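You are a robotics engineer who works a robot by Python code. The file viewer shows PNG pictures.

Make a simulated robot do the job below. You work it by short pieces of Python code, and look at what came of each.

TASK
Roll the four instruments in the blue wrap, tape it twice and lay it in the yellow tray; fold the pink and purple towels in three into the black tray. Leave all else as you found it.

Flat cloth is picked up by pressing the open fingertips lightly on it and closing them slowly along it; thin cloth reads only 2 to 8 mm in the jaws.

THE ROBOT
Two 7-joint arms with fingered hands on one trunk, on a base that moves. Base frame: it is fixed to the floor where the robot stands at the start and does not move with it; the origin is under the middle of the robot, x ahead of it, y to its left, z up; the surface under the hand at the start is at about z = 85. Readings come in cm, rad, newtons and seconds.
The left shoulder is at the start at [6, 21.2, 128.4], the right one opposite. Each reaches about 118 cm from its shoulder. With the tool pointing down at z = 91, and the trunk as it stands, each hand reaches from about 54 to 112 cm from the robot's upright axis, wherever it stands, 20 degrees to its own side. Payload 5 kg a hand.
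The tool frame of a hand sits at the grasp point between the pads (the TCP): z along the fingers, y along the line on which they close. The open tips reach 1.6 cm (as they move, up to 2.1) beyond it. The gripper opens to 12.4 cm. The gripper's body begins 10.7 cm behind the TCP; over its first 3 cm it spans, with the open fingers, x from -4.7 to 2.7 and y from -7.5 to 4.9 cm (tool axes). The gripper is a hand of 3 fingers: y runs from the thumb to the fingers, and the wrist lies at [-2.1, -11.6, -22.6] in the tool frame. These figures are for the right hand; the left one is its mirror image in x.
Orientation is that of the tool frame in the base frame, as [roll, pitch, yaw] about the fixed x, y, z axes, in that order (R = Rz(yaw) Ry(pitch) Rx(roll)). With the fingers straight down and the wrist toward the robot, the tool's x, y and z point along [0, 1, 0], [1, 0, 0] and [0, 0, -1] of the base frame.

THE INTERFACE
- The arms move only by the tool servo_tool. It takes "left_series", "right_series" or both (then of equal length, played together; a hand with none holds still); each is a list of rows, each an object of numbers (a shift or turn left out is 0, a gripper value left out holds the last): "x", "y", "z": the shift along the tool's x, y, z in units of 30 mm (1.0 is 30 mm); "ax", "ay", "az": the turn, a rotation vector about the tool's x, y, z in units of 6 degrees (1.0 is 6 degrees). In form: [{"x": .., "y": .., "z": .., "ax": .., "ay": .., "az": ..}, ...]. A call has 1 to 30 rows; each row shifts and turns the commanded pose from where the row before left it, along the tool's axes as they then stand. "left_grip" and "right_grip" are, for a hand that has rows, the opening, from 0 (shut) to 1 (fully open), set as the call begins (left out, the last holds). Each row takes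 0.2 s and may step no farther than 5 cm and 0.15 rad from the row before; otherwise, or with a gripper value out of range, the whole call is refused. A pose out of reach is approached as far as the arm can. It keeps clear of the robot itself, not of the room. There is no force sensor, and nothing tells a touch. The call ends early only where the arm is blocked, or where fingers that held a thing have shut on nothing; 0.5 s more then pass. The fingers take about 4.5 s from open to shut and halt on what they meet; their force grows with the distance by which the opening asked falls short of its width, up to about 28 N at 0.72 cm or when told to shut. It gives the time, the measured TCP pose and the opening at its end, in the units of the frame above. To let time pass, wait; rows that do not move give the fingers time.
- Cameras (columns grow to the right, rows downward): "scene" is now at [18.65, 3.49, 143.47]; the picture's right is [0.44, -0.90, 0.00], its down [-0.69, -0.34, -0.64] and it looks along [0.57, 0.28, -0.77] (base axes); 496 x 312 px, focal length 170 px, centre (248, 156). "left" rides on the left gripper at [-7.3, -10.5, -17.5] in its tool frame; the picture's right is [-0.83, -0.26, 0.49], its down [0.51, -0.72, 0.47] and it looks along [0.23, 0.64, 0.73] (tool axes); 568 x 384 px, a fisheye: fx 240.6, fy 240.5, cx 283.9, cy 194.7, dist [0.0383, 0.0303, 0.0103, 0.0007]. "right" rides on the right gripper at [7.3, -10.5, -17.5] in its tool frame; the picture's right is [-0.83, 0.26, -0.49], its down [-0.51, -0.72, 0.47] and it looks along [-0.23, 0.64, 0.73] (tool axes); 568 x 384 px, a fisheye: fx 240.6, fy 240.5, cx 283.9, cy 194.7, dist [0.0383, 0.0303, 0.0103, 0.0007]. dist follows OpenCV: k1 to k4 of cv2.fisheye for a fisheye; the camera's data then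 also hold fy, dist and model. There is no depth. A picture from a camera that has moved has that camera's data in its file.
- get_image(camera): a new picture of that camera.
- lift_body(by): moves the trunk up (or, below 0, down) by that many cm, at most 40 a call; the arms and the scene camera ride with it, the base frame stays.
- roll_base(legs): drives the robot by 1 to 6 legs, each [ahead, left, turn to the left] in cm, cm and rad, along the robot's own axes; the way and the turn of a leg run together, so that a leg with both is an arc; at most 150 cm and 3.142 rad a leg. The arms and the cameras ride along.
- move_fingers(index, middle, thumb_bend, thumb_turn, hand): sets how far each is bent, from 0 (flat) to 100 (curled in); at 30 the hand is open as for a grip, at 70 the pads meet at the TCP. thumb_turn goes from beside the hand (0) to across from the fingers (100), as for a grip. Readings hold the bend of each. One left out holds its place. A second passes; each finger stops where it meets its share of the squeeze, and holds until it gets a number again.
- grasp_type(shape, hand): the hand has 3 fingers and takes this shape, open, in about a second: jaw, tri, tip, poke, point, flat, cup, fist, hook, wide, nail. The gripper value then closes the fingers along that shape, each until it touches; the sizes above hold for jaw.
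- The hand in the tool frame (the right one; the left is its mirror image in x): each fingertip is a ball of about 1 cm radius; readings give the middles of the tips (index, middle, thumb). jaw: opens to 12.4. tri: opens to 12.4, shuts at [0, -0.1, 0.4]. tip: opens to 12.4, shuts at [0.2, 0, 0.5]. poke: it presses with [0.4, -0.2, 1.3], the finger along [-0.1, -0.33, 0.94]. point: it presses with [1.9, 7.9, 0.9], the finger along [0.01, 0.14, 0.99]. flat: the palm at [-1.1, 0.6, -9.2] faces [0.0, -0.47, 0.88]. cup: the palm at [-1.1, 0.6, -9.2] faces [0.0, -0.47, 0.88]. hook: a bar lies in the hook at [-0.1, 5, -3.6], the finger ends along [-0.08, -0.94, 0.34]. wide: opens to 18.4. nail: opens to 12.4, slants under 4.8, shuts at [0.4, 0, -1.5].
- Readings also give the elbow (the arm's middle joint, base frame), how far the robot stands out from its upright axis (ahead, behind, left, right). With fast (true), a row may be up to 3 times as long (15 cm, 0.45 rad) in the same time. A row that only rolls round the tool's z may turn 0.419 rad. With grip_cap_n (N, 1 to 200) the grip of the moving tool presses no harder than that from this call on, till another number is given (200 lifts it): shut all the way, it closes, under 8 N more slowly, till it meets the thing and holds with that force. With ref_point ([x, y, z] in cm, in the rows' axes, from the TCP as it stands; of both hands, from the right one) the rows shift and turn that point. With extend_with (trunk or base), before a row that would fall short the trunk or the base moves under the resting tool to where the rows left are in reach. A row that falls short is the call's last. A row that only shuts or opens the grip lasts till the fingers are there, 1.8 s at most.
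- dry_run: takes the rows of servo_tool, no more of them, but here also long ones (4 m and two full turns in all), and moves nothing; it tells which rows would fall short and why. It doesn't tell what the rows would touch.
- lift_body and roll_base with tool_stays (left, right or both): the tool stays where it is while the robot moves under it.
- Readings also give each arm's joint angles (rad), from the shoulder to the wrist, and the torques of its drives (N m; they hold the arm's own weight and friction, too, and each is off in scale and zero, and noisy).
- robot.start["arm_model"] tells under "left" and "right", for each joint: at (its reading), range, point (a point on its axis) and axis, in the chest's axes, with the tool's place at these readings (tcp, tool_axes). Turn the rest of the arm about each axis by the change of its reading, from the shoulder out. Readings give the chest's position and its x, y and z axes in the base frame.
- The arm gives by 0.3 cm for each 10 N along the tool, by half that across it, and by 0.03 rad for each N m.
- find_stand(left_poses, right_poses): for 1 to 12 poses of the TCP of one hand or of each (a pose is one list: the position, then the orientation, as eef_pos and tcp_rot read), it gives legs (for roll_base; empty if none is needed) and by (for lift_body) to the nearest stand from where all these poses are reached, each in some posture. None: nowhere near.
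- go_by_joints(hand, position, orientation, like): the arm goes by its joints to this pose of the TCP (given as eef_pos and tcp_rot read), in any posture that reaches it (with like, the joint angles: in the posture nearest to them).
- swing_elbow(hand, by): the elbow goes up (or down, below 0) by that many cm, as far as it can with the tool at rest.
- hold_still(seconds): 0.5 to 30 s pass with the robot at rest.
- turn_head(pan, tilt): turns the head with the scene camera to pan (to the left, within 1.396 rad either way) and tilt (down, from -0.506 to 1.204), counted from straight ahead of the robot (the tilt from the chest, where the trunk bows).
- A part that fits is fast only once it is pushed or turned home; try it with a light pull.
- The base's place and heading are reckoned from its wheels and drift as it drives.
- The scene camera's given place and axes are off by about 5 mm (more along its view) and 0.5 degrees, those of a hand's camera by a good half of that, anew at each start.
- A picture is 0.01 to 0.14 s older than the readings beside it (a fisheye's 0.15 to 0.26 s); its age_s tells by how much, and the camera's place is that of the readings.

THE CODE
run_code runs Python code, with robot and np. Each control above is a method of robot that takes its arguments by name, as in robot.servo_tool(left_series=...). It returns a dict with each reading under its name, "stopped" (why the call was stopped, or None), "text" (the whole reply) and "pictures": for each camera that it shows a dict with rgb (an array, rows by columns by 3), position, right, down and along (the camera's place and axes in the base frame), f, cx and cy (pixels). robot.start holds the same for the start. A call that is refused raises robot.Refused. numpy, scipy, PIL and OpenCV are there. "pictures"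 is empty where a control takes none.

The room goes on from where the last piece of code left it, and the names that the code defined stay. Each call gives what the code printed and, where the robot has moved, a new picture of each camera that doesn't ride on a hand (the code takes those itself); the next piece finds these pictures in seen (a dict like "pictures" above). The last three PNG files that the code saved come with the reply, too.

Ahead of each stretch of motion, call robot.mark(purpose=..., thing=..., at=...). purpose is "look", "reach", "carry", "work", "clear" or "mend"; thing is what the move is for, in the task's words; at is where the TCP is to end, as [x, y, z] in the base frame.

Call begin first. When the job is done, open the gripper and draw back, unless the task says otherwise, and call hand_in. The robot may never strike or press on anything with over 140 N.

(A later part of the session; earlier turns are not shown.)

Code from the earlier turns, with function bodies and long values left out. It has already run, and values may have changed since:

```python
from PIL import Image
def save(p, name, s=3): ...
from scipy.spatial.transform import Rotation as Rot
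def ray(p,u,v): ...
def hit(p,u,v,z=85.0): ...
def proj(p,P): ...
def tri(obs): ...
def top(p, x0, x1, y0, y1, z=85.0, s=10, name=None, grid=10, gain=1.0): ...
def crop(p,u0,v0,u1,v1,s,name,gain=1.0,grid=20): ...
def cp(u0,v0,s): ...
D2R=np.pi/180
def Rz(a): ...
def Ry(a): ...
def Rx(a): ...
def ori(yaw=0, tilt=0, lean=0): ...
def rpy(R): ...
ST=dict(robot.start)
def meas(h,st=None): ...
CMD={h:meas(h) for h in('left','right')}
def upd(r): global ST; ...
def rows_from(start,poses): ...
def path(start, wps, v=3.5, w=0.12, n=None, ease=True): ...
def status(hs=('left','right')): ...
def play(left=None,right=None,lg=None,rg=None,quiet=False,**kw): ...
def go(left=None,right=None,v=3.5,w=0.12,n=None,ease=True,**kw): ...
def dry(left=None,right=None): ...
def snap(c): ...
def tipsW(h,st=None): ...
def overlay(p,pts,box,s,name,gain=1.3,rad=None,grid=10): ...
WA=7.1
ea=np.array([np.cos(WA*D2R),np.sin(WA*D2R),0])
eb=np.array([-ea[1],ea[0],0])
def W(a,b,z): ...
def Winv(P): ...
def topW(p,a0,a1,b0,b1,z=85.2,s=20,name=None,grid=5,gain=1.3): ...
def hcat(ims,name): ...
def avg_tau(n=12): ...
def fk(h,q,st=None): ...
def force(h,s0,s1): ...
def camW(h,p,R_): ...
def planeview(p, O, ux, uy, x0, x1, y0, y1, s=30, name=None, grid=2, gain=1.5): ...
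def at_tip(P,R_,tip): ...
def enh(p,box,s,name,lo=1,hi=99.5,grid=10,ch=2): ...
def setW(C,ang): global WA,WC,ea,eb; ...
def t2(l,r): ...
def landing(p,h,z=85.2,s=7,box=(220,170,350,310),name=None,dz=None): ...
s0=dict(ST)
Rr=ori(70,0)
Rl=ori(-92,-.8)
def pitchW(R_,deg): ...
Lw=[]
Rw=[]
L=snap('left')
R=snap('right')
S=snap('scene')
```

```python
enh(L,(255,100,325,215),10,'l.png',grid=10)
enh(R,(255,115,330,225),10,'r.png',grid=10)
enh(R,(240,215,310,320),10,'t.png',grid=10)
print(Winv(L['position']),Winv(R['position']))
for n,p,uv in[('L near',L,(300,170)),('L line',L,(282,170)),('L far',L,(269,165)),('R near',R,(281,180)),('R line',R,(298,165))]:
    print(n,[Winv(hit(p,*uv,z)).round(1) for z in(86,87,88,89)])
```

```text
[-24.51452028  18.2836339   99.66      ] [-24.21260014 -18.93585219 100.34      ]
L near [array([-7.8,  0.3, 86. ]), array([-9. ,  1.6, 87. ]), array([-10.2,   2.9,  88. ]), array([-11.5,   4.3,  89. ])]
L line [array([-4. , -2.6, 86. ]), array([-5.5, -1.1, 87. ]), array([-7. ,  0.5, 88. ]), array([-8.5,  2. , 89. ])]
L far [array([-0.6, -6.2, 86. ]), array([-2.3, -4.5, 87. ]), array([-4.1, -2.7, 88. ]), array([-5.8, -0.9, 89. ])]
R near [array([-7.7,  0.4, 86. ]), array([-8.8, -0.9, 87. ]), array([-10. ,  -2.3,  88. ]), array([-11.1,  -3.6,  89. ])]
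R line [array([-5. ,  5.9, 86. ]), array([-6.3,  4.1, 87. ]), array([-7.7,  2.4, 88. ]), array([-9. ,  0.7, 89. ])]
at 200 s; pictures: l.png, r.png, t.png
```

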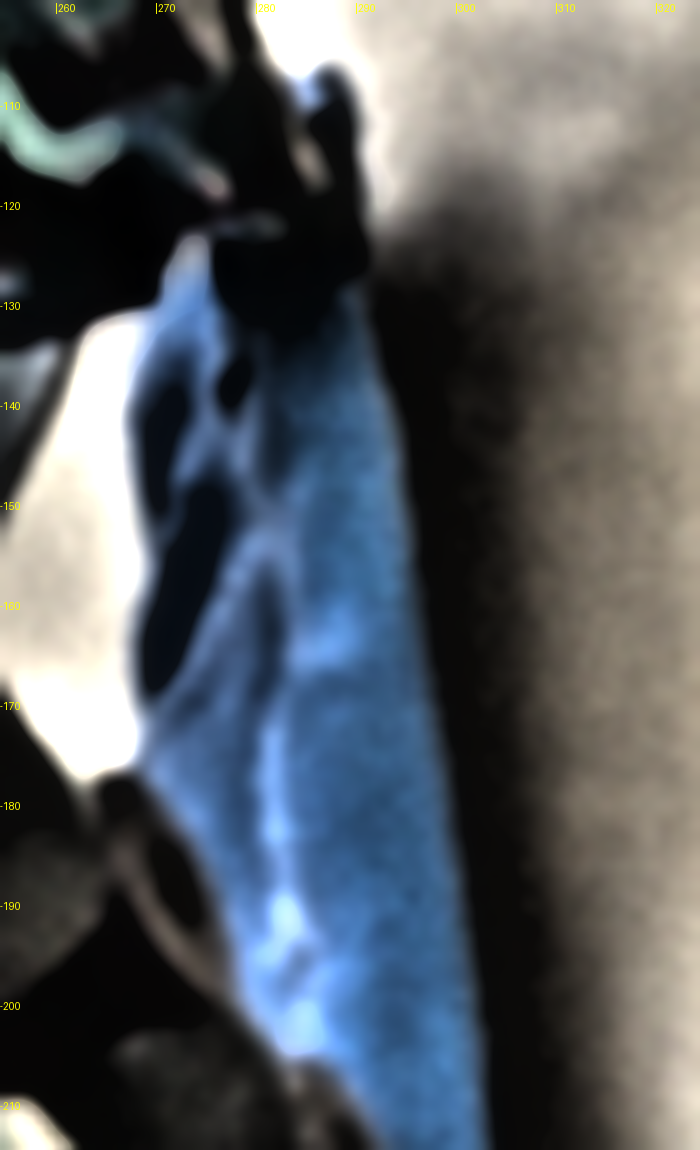

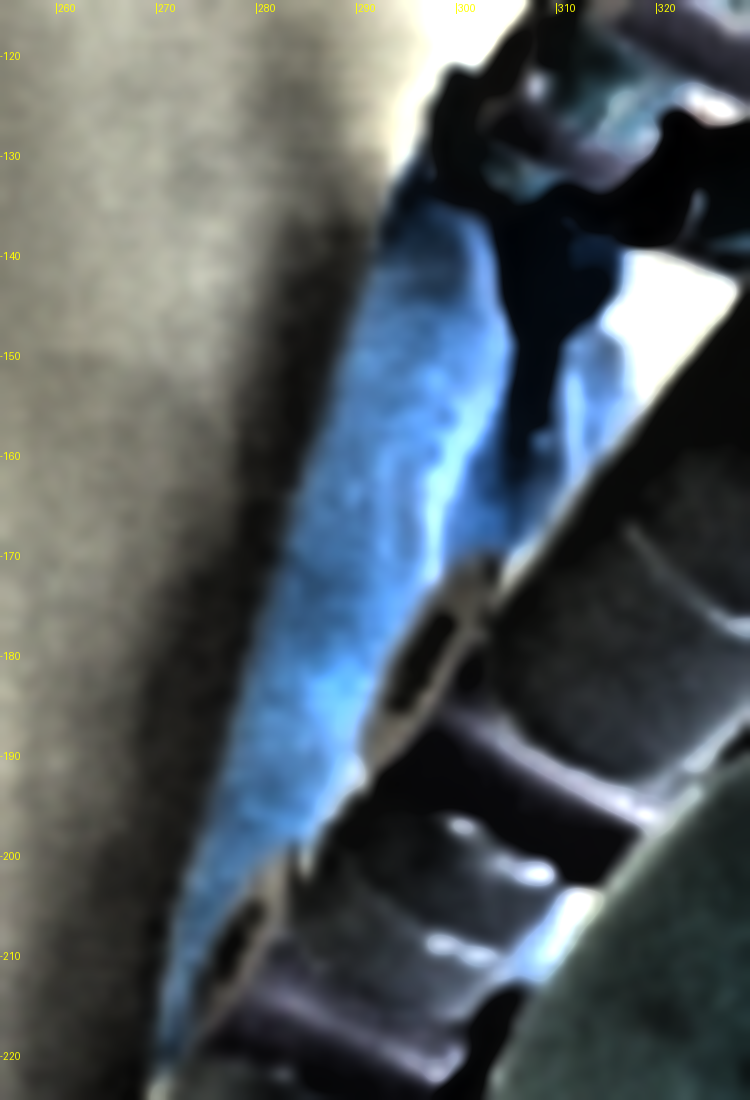

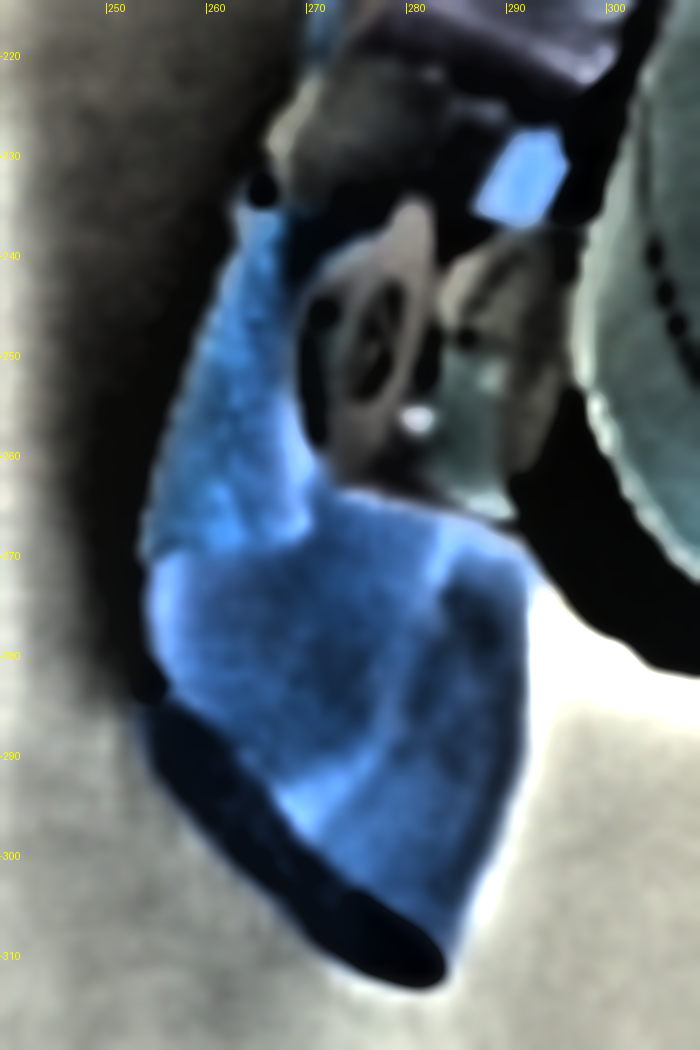

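```python
pl=(W(-8.6,9.9,87.55),pitchW(Rl,45));pr=(W(-9.3,-9.1,87.3),pitchW(Rr,45))
go(left=[pl],right=[pr],v=1.0,w=0.07,quiet=True)
L0=snap('left'); R0_=snap('right')
robot.mark(purpose='clear',thing='blue wrap',at=list(W(-14,0,89)))
play(left=[pl]*2,right=[pr]*2,lg=0.13,rg=0.13,quiet=True)
go(left=[(W(-11.5,9.9,87.8),pitchW(Rl,42)),(W(-14,10.2,89.5),pitchW(Rl,30))],right=[(W(-12.2,-9.1,87.6),pitchW(Rr,42)),(W(-14.5,-9.3,89.3),pitchW(Rr,30))],v=1.5)
L=snap('left'); R=snap('right')
save(L,'l.png',2); save(R,'r.png',2)
hcat([topW(L,-16,8,-16,17,85.6,17),topW(R,-16,8,-16,17,85.6,17)],'t.png')
```

```text
left t 205.1 pos [64.23  5.85 89.3 ] err [ 0.17  0.   -0.2 ] rot err [0.3 0.2 0.1] w 1.72 tips [[-0.9, 1.83, 0.5], [1.64, 1.76, 0.49], [0.02, -1.89, 0.33]] 
   q [1.358, 0.925, -1.279, 2.059, 1.176, -0.672, -0.703] tau [29.62, 8.87, 16.39, 4.48, 0.25, 1.23, 0.23] elbow [32.41, 57.3, 111.1] bend [65.0, 64.0, 65.0, 100.0]
right t 205.1 pos [ 58.48 -12.81  89.26] err [ 0.05  0.02 -0.04] rot err [-0.   0.2  0.1] w 1.53 tips [[0.93, 1.87, 0.47], [-1.59, 1.73, 0.53], [0.06, -1.87, 0.35]] 
   q [1.667, 1.079, -1.733, 2.309, 0.48, -0.745, 0.255] tau [28.94, 3.97, 14.78, 7.31, -0.85, 0.79, 0.41] elbow [30.28, -61.68, 120.1] bend [64.0, 65.0, 65.0, 100.0]
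at 205 s; pictures: scene, l.png, r.png, t.png
```

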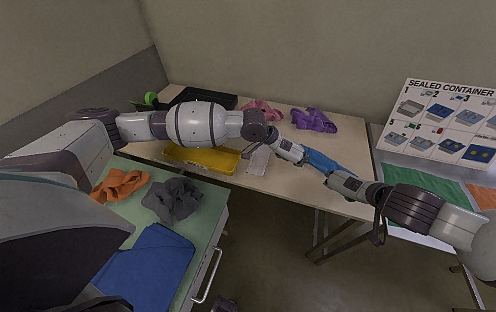

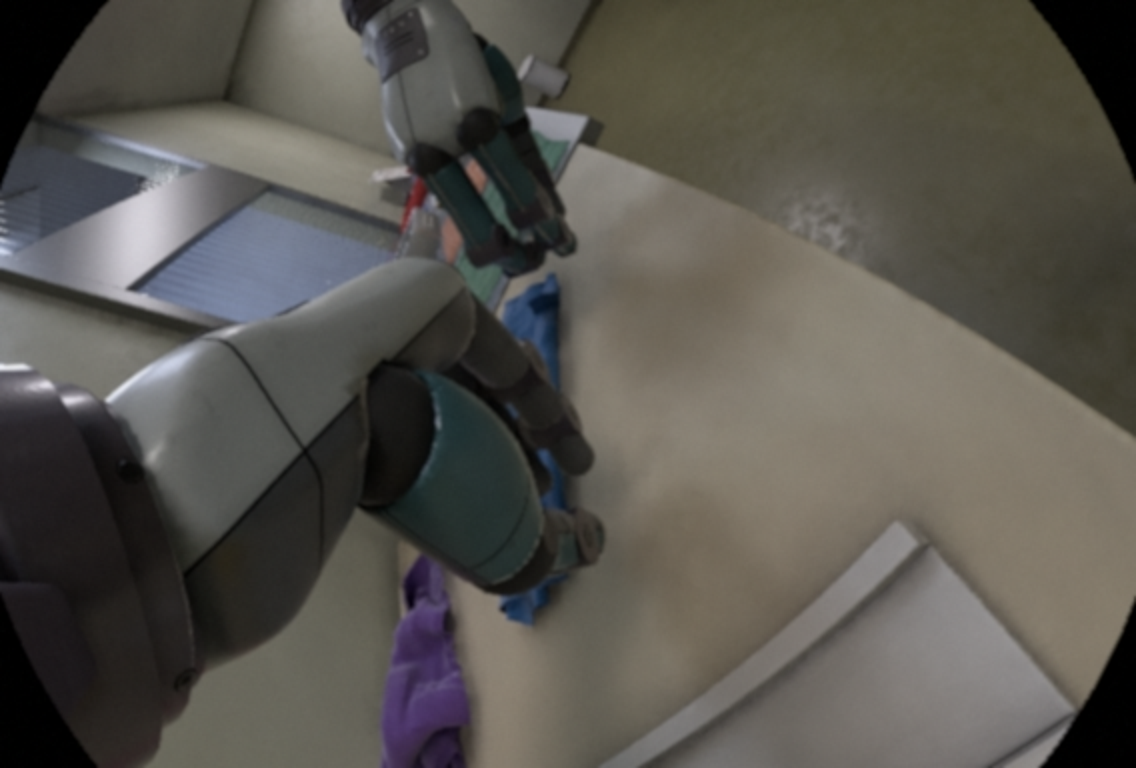

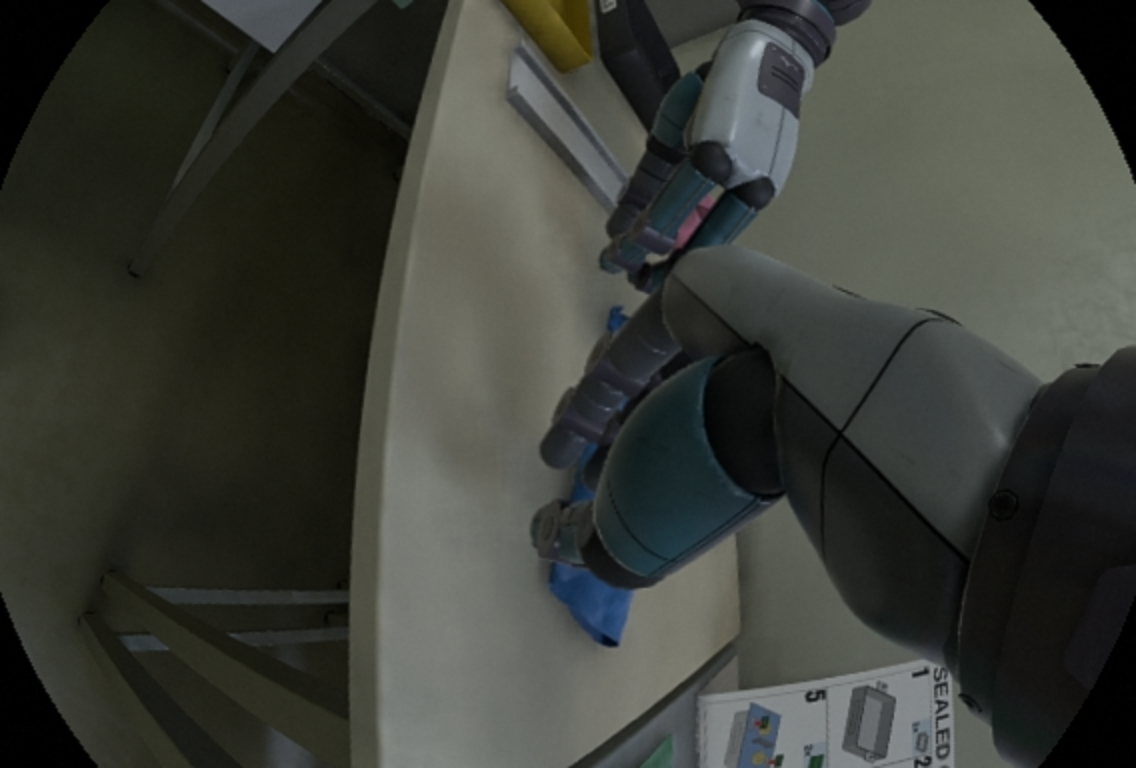

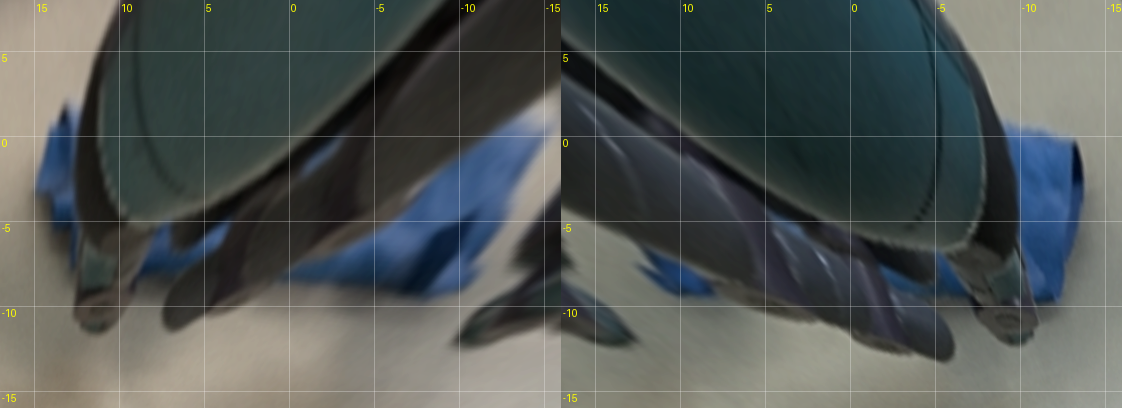

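```python
robot.mark(purpose='reach',thing='near side of the blue roll',at=list(W(-5,0,89)))
go(left=[(W(-11,10.5,91.5),pitchW(ori(-62,-.8),14)),(W(-5.5,10.5,90.5),ori(WA-12,-.5))],right=[(W(-11,-10,91.5),pitchW(ori(38,0),14)),(W(-5.5,-10,90.5),ori(WA+12,-.5))],lg=0.205,rg=0.205,w=0.135)
L=snap('left'); R=snap('right')
save(L,'l.png',2); save(R,'r.png',2)
hcat([topW(L,-16,8,-16,17,85.6,17),topW(R,-16,8,-16,17,85.6,17)],'t.png')
```

```text
left t 208.3 pos [72.46  3.8  90.31] err [ 0.12 -0.09 -0.19] rot err [ 0.1  0.4 -0. ] w 2.59 tips [[-0.97, 2.16, 0.52], [1.59, 2.16, 0.51], [0.04, -2.29, 0.37]] 
   q [1.342, 0.646, -1.094, 1.873, 0.763, -1.236, 0.611] tau [36.14, 5.75, 17.27, 6.51, -0.44, 0.98, 0.38] elbow [39.4, 47.39, 106.1] bend [62.0, 62.0, 62.0, 100.0]
right t 208.3 pos [ 66.92 -15.84  90.52] err [-0.01  0.04  0.02] rot err [ 0.1 -0.   0.1] w 2.51 tips [[0.93, 2.18, 0.53], [-1.53, 2.26, 0.5], [-0.08, -2.44, 0.3]] 
   q [1.562, 0.915, -1.438, 2.105, 0.642, -1.339, 1.325] tau [36.92, 4.66, 18.38, 4.92, -1.65, 0.4, 0.3] elbow [35.61, -56.9, 116.1] bend [61.0, 62.0, 62.0, 100.0]
at 208 s; pictures: scene, l.png, r.png, t.png
```

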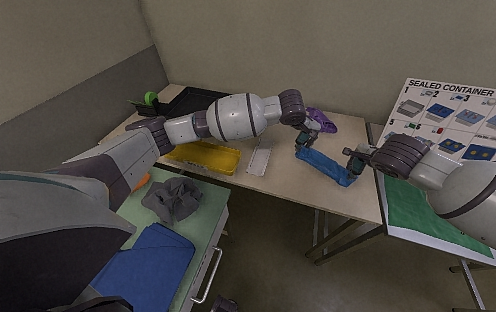

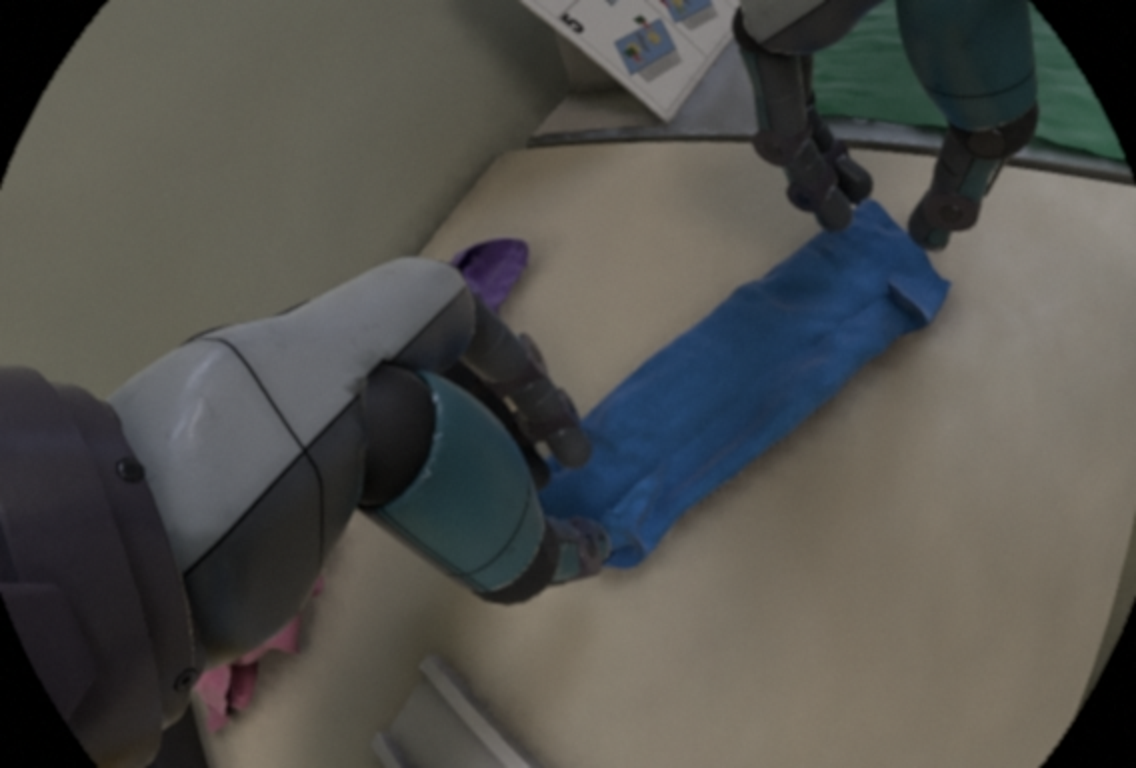

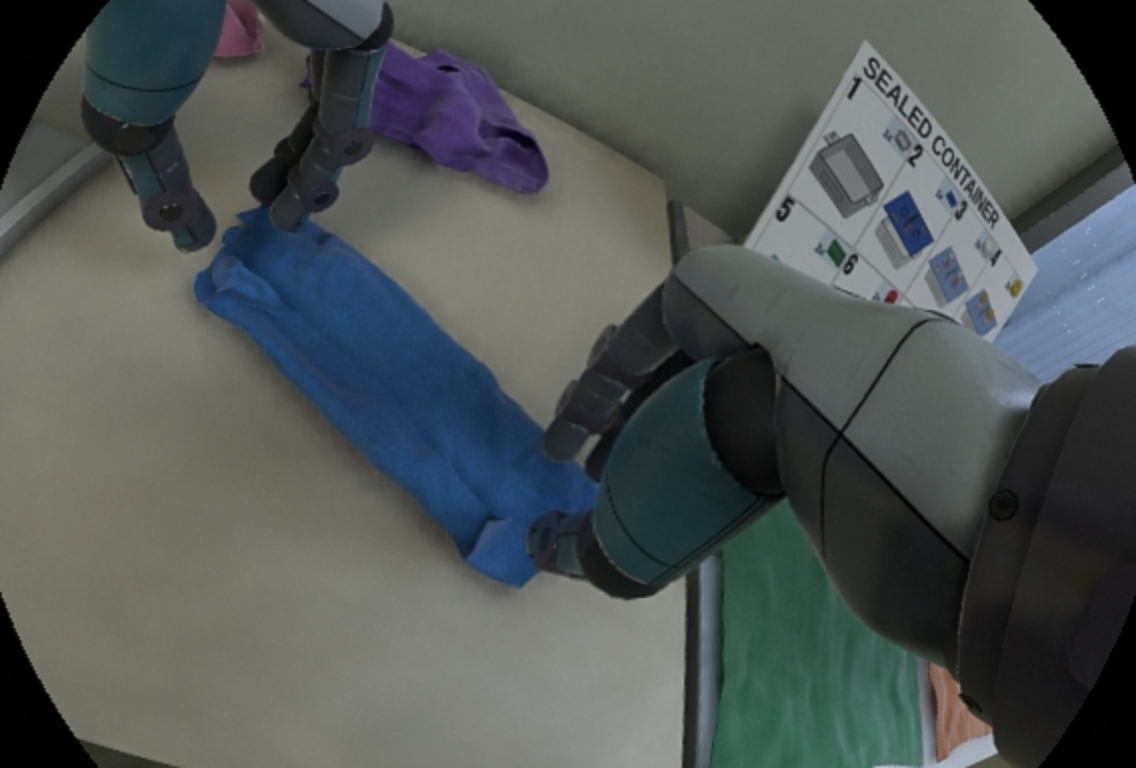

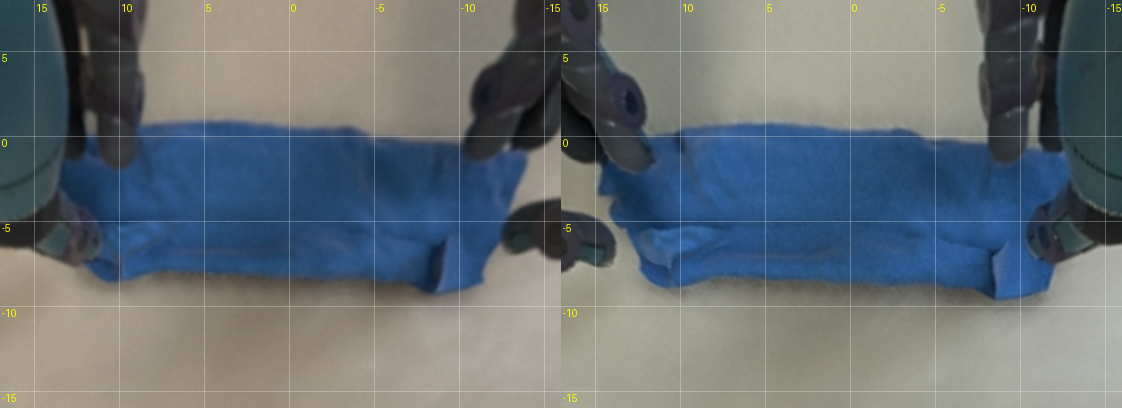

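```python
enh(R,(90,95,305,300),6,'r.png',grid=20)
enh(L,(265,95,480,290),6,'l.png',grid=20)
hcat([topW(R,-12,3,-15,16,85.6,40,gain=2.2,grid=0)],'t.png')
```

```text
at 208 s; pictures: r.png, l.png, t.png
```

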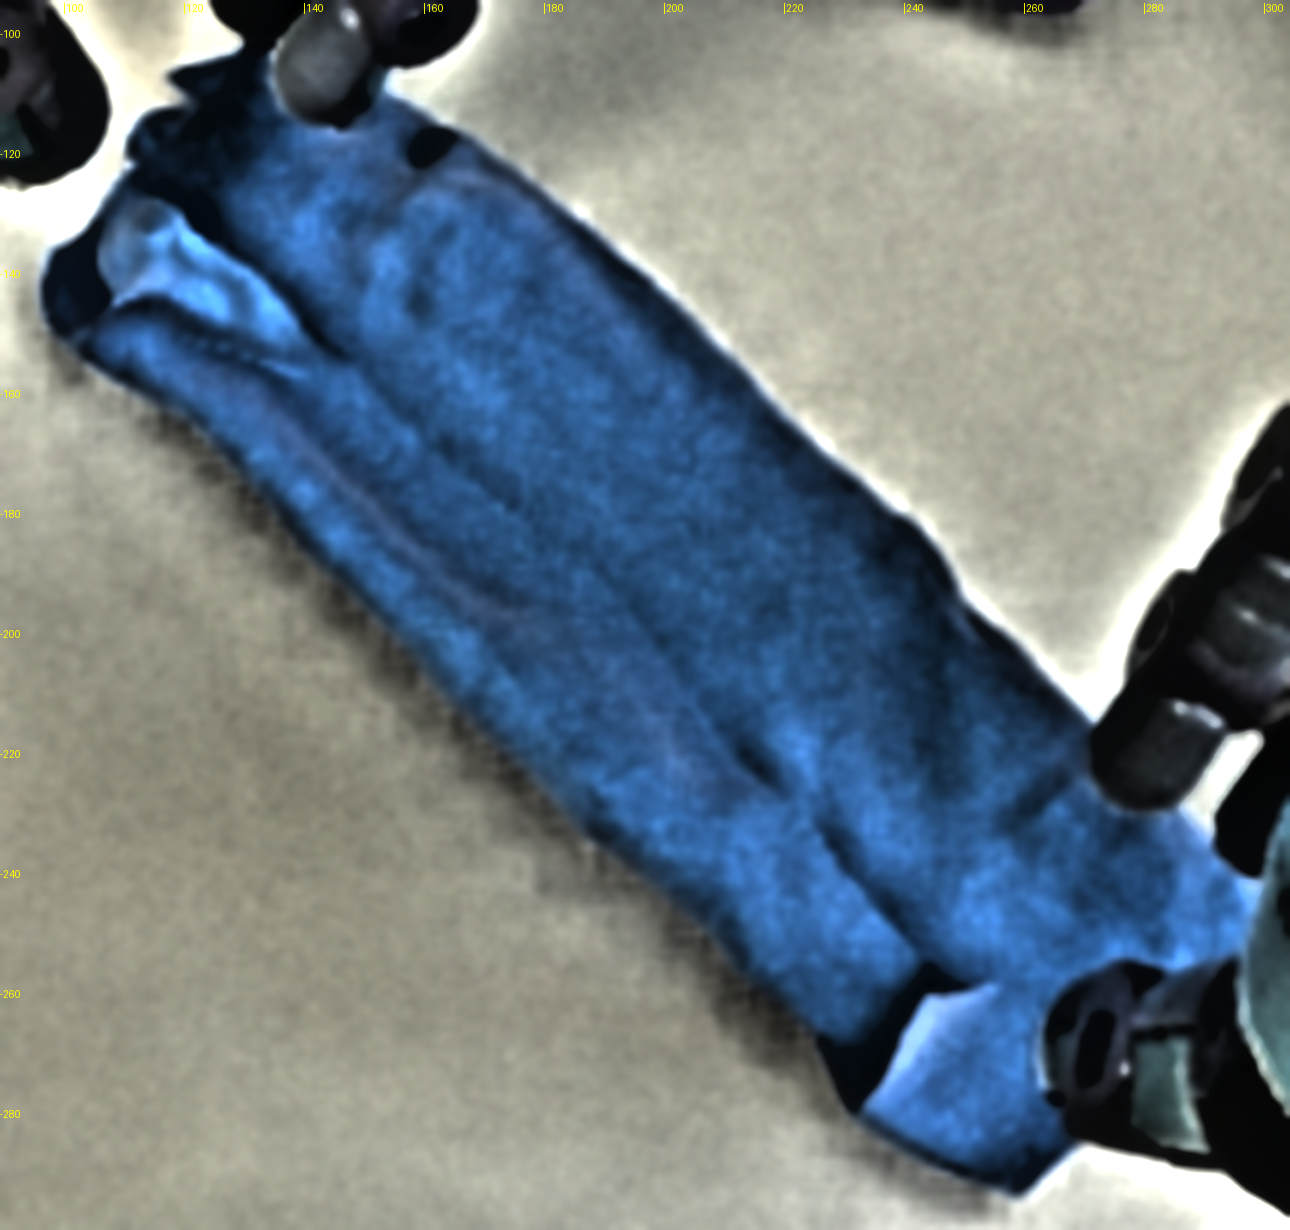

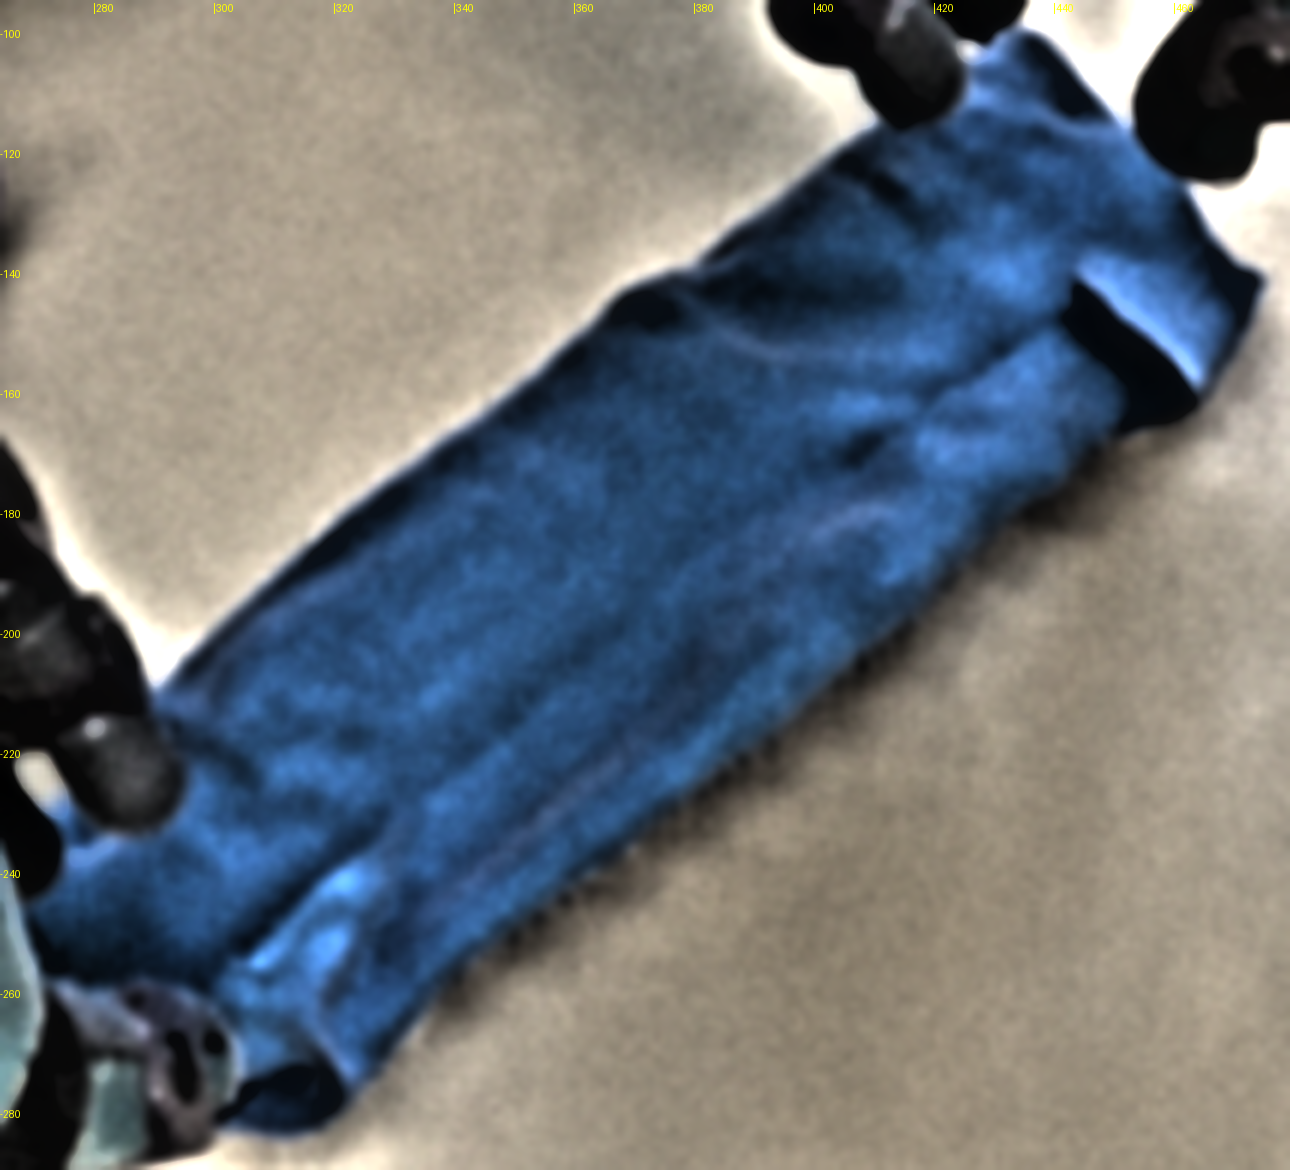

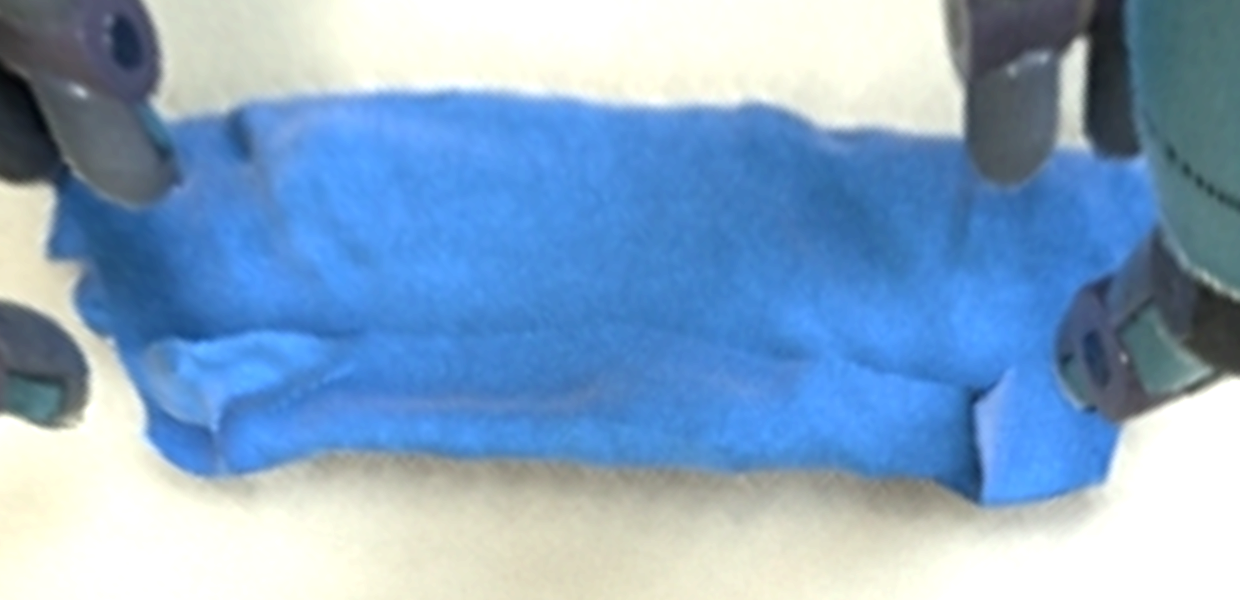

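```python
robot.mark(purpose='work',thing='loose edge of the blue wrap',at=list(W(-14,0,88)))
RlC=ori(WA-18,-16,-6);RrC=ori(WA+18,-16,6)
fl=np.array([1.55,4.05,0.5]);fr=np.array([-1.55,4.05,0.5])   # middle fingertips
print(camW('left',*at_tip(W(-5,10.3,87),RlC,fl)),camW('right',*at_tip(W(-5,-8.7,87),RrC,fr)))
go(left=[at_tip(W(-3.3,10.3,87.9),RlC,fl)],right=[at_tip(W(-3.9,-8.7,87.7),RrC,fr)],lg=0.5,rg=0.5,n=5,quiet=True)
pts=[(-0.6,87.2),(-1.8,86.75),(-3.2,86.5),(-5,86.45),(-8.3,86.6)]
go(left=[at_tip(W(-3.3+d,10.3,z+0.2),RlC,fl) for d,z in pts],right=[at_tip(W(-3.9+d,-8.7,z),RrC,fr) for d,z in pts],v=1.0)
L=snap('left'); R=snap('right')
for h in('left','right'):print(h,[Winv(t).round(2) for t in tipsW(h)])
save(L,'l.png',2); save(R,'r.png',2)
hcat([topW(L,-16,8,-16,17,85.6,17,gain=1.8),topW(R,-16,8,-16,17,85.6,17,gain=1.8)],'t.png')
```

```text
[-15.61455453   6.83690251 109.12155483] [-15.61455453  -5.23690251 109.12155483]
left t 212.3 pos [62.62  6.21 88.4 ] err [ 0.11 -0.01 -0.15] rot err [ 0.3  0.  -0.2] w 5.97 tips [[-0.89, 4.07, 0.49], [1.61, 4.12, 0.47], [-0.06, -4.24, 0.29]] 
   q [1.333, 0.709, -1.108, 1.943, 1.042, -1.381, 0.518] tau [34.25, 6.82, 17.72, 6.42, 0.03, 0.66, 0.07] elbow [37.81, 49.82, 106.7] bend [51.0, 50.0, 52.0, 100.0]
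right t 212.3 pos [ 57.09 -11.69  88.31] err [ 0.1  -0.03 -0.04] rot err [ 0.1 -0.1 -0.2] w 6.17 tips [[0.95, 4.11, 0.55], [-1.57, 4.09, 0.5], [0.06, -4.1, 0.3]] 
   q [1.536, 0.925, -1.438, 2.178, 0.918, -1.316, 1.264] tau [34.33, 4.45, 17.72, 6.88, -0.9, 0.28, 0.11] elbow [34.89, -57.2, 115.39] bend [50.0, 50.0, 50.0, 100.0]
left [array([-12.23,   8.  ,  86.89]), array([-11.4 ,  10.34,  86.65]), array([-19.42,  11.5 ,  89.31])]
right [array([-12.82,  -6.33,  86.76]), array([-12.05,  -8.72,  86.55]), array([-19.92,  -9.81,  89.15])]
at 212 s; pictures: scene, l.png, r.png, t.png
```

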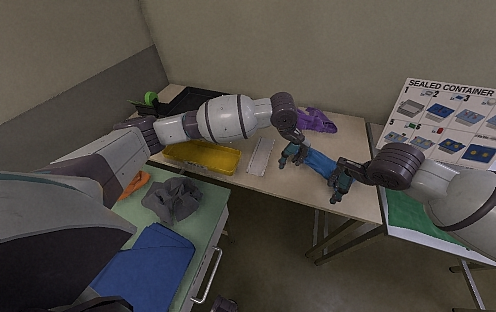

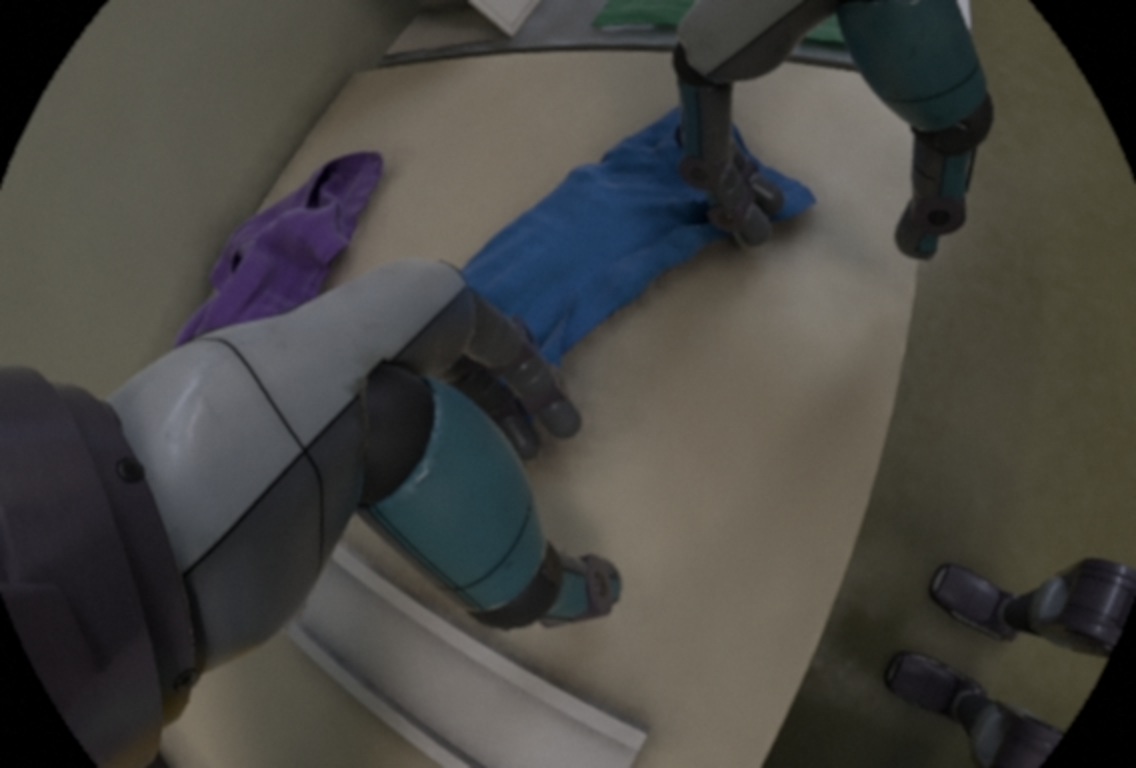

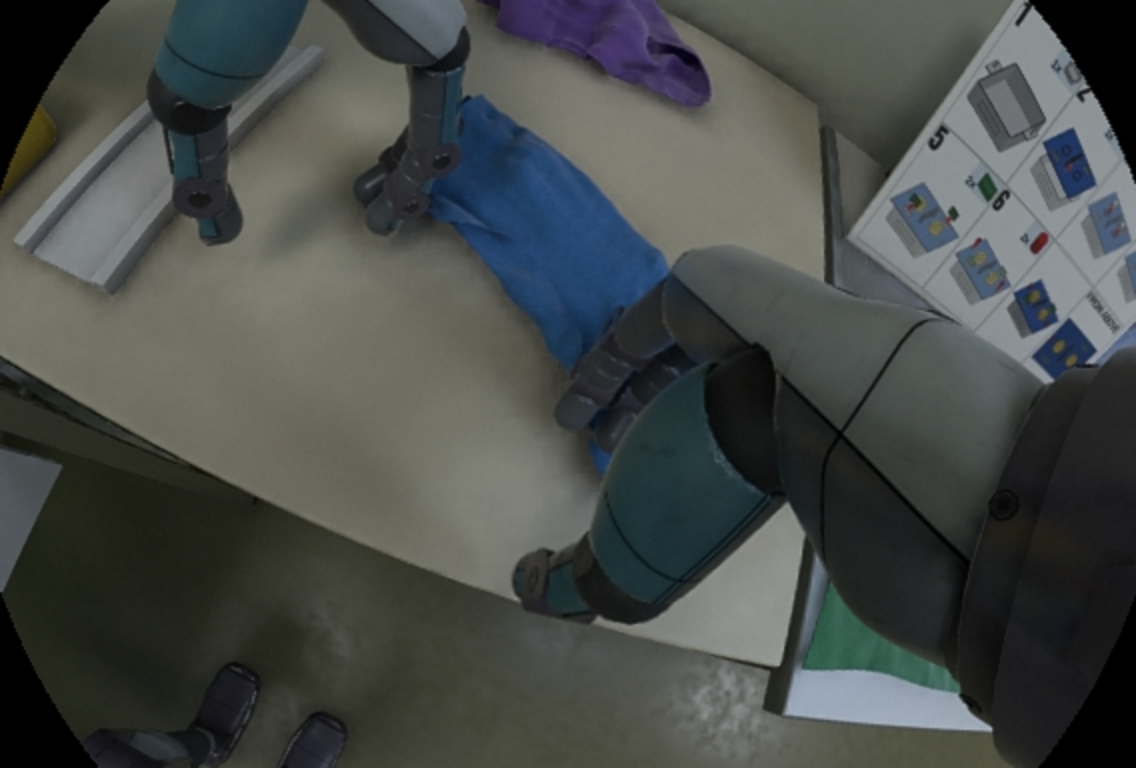

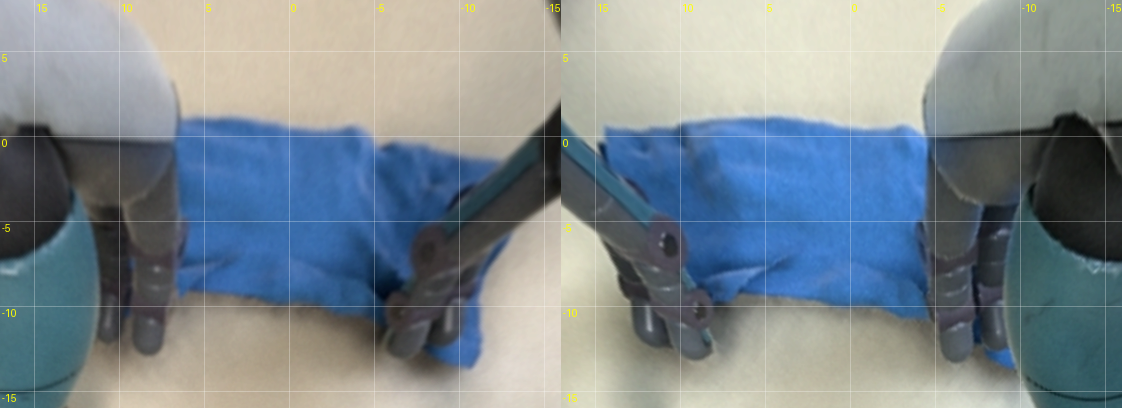

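```python
robot.mark(purpose='reach',thing='near side of the blue roll',at=list(W(-5,0,90)))
go(left=[(CMD['left'][0]+[0,0,2]-0.5*ea,RlC),(W(-5.5,11,90.7),ori(WA-14,-.5))],right=[(CMD['right'][0]+[0,0,2]-0.8*ea,RrC),(W(-5.5,-10.5,90.7),ori(WA+14,-.5))],lg=0.205,rg=0.205,quiet=True)
L=snap('left'); R=snap('right')
enh(R,(80,95,305,330),5,'r.png',grid=20)
enh(L,(265,95,510,310),5,'l.png',grid=20)
hcat([topW(R,-15,3,-15,16,85.5,40,gain=2.2,grid=5)],'t.png')
```

```text
at 214 s; pictures: scene, r.png, l.png, t.png
```

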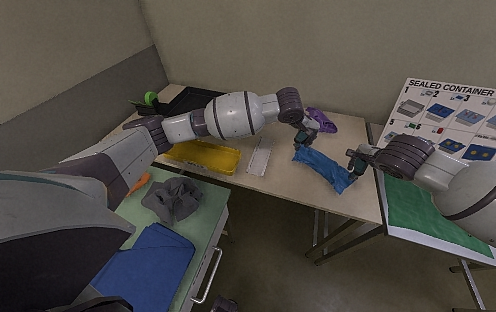

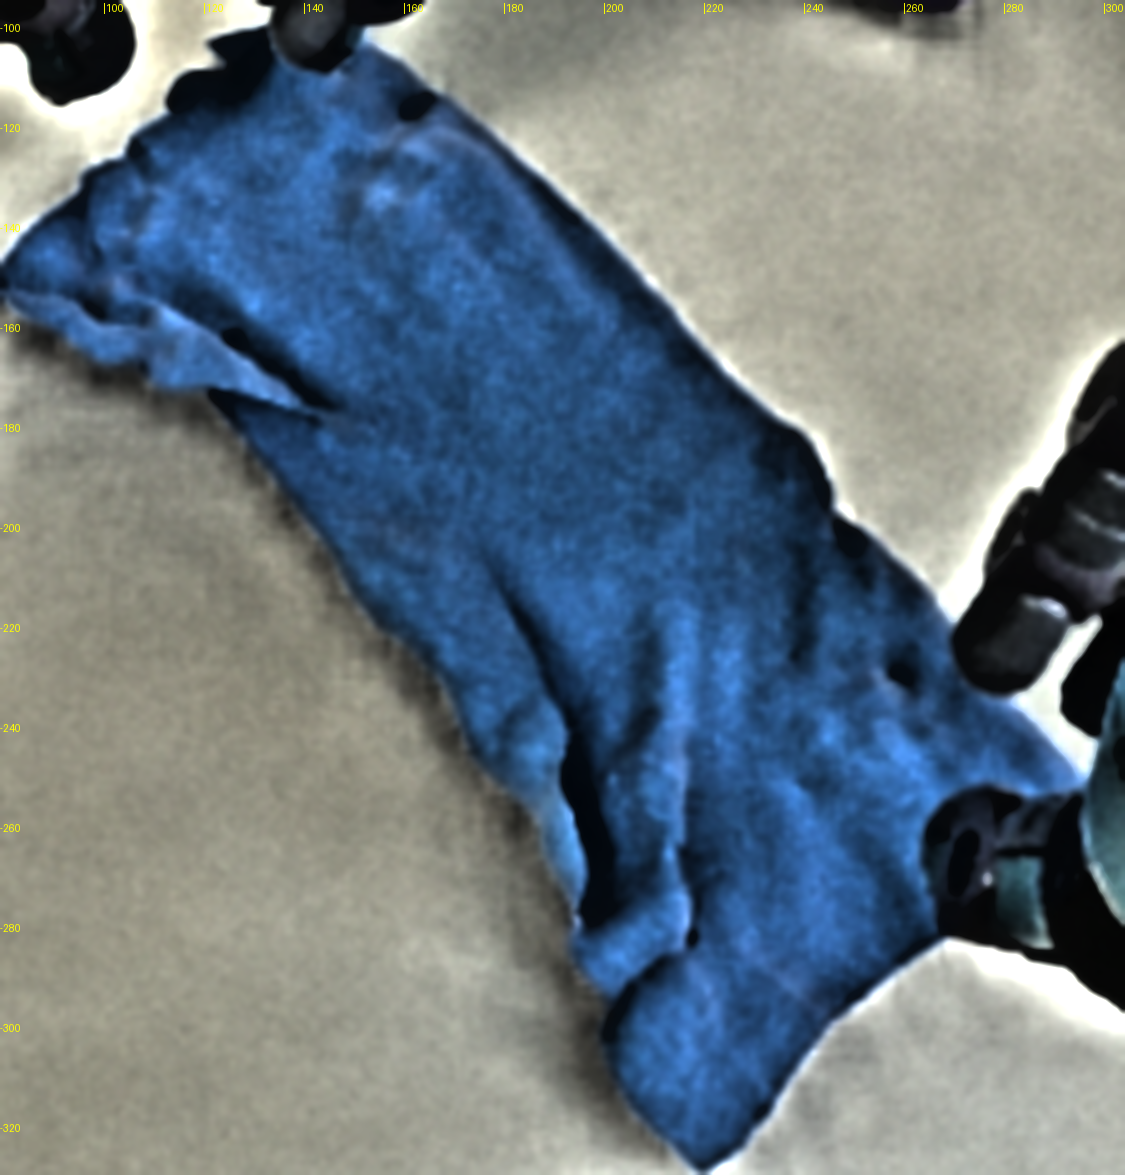

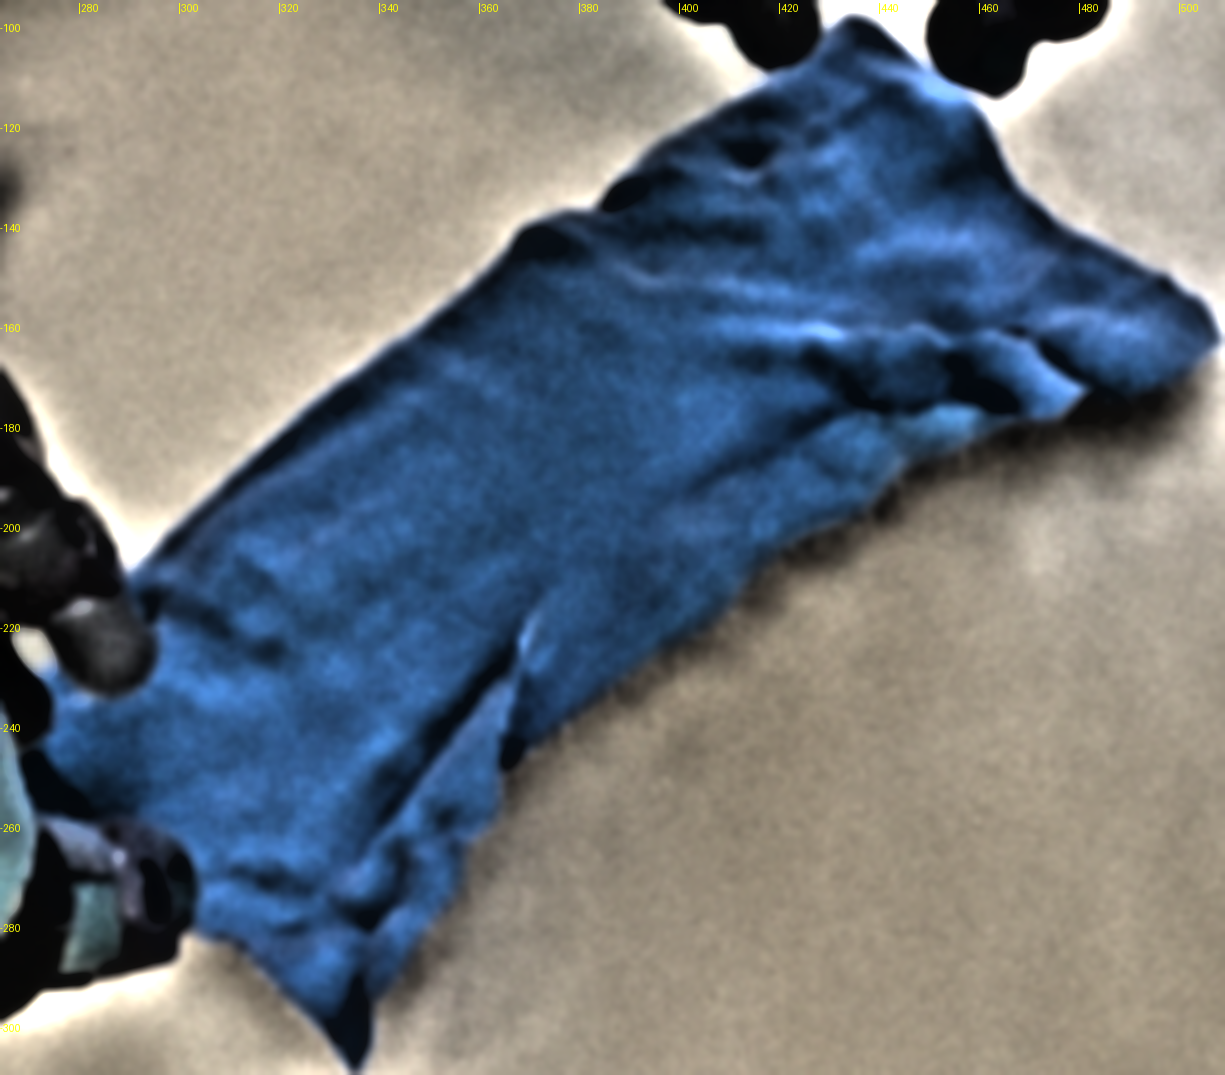

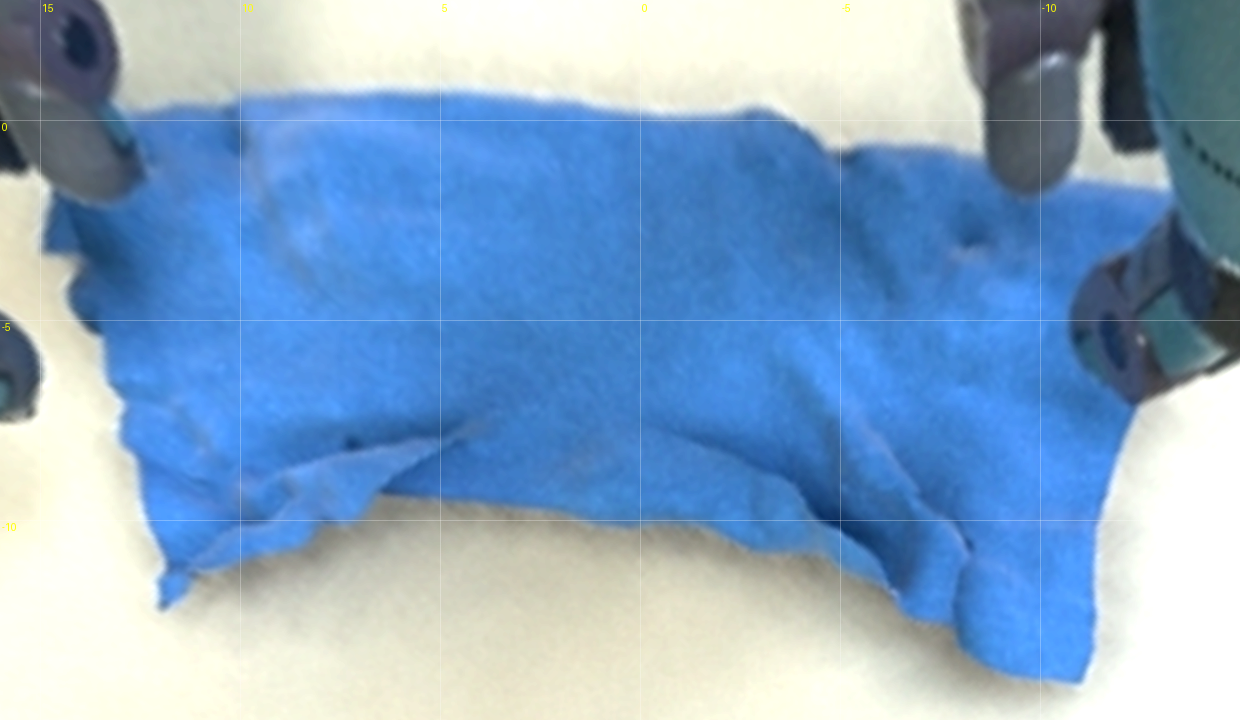

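```python
for uv in[(335,308),(320,289),(305,280),(345,286),(355,270)]:print('L',uv,Winv(hit(L,*uv,85.3)).round(1))
for uv in[(219,328),(201,304),(240,303)]:print('R',uv,Winv(hit(R,*uv,85.3)).round(1))
hcat([topW(L,-15,3,-15,16,85.4,30,gain=2.2,grid=5)],'t.png')
```

```text
L (335, 308) [-11.6  11.5  85.3]
L (320, 289) [-9.1 11.6 85.3]
L (305, 280) [-7.3 12.4 85.3]
L (345, 286) [-10.5   9.5  85.3]
L (355, 270) [-9.9  7.8 85.3]
R (219, 328) [-14.  -10.9  85.3]
R (201, 304) [-13.3  -8.3  85.3]
R (240, 303) [-10.8 -11.2  85.3]
at 214 s; pictures: t.png
```

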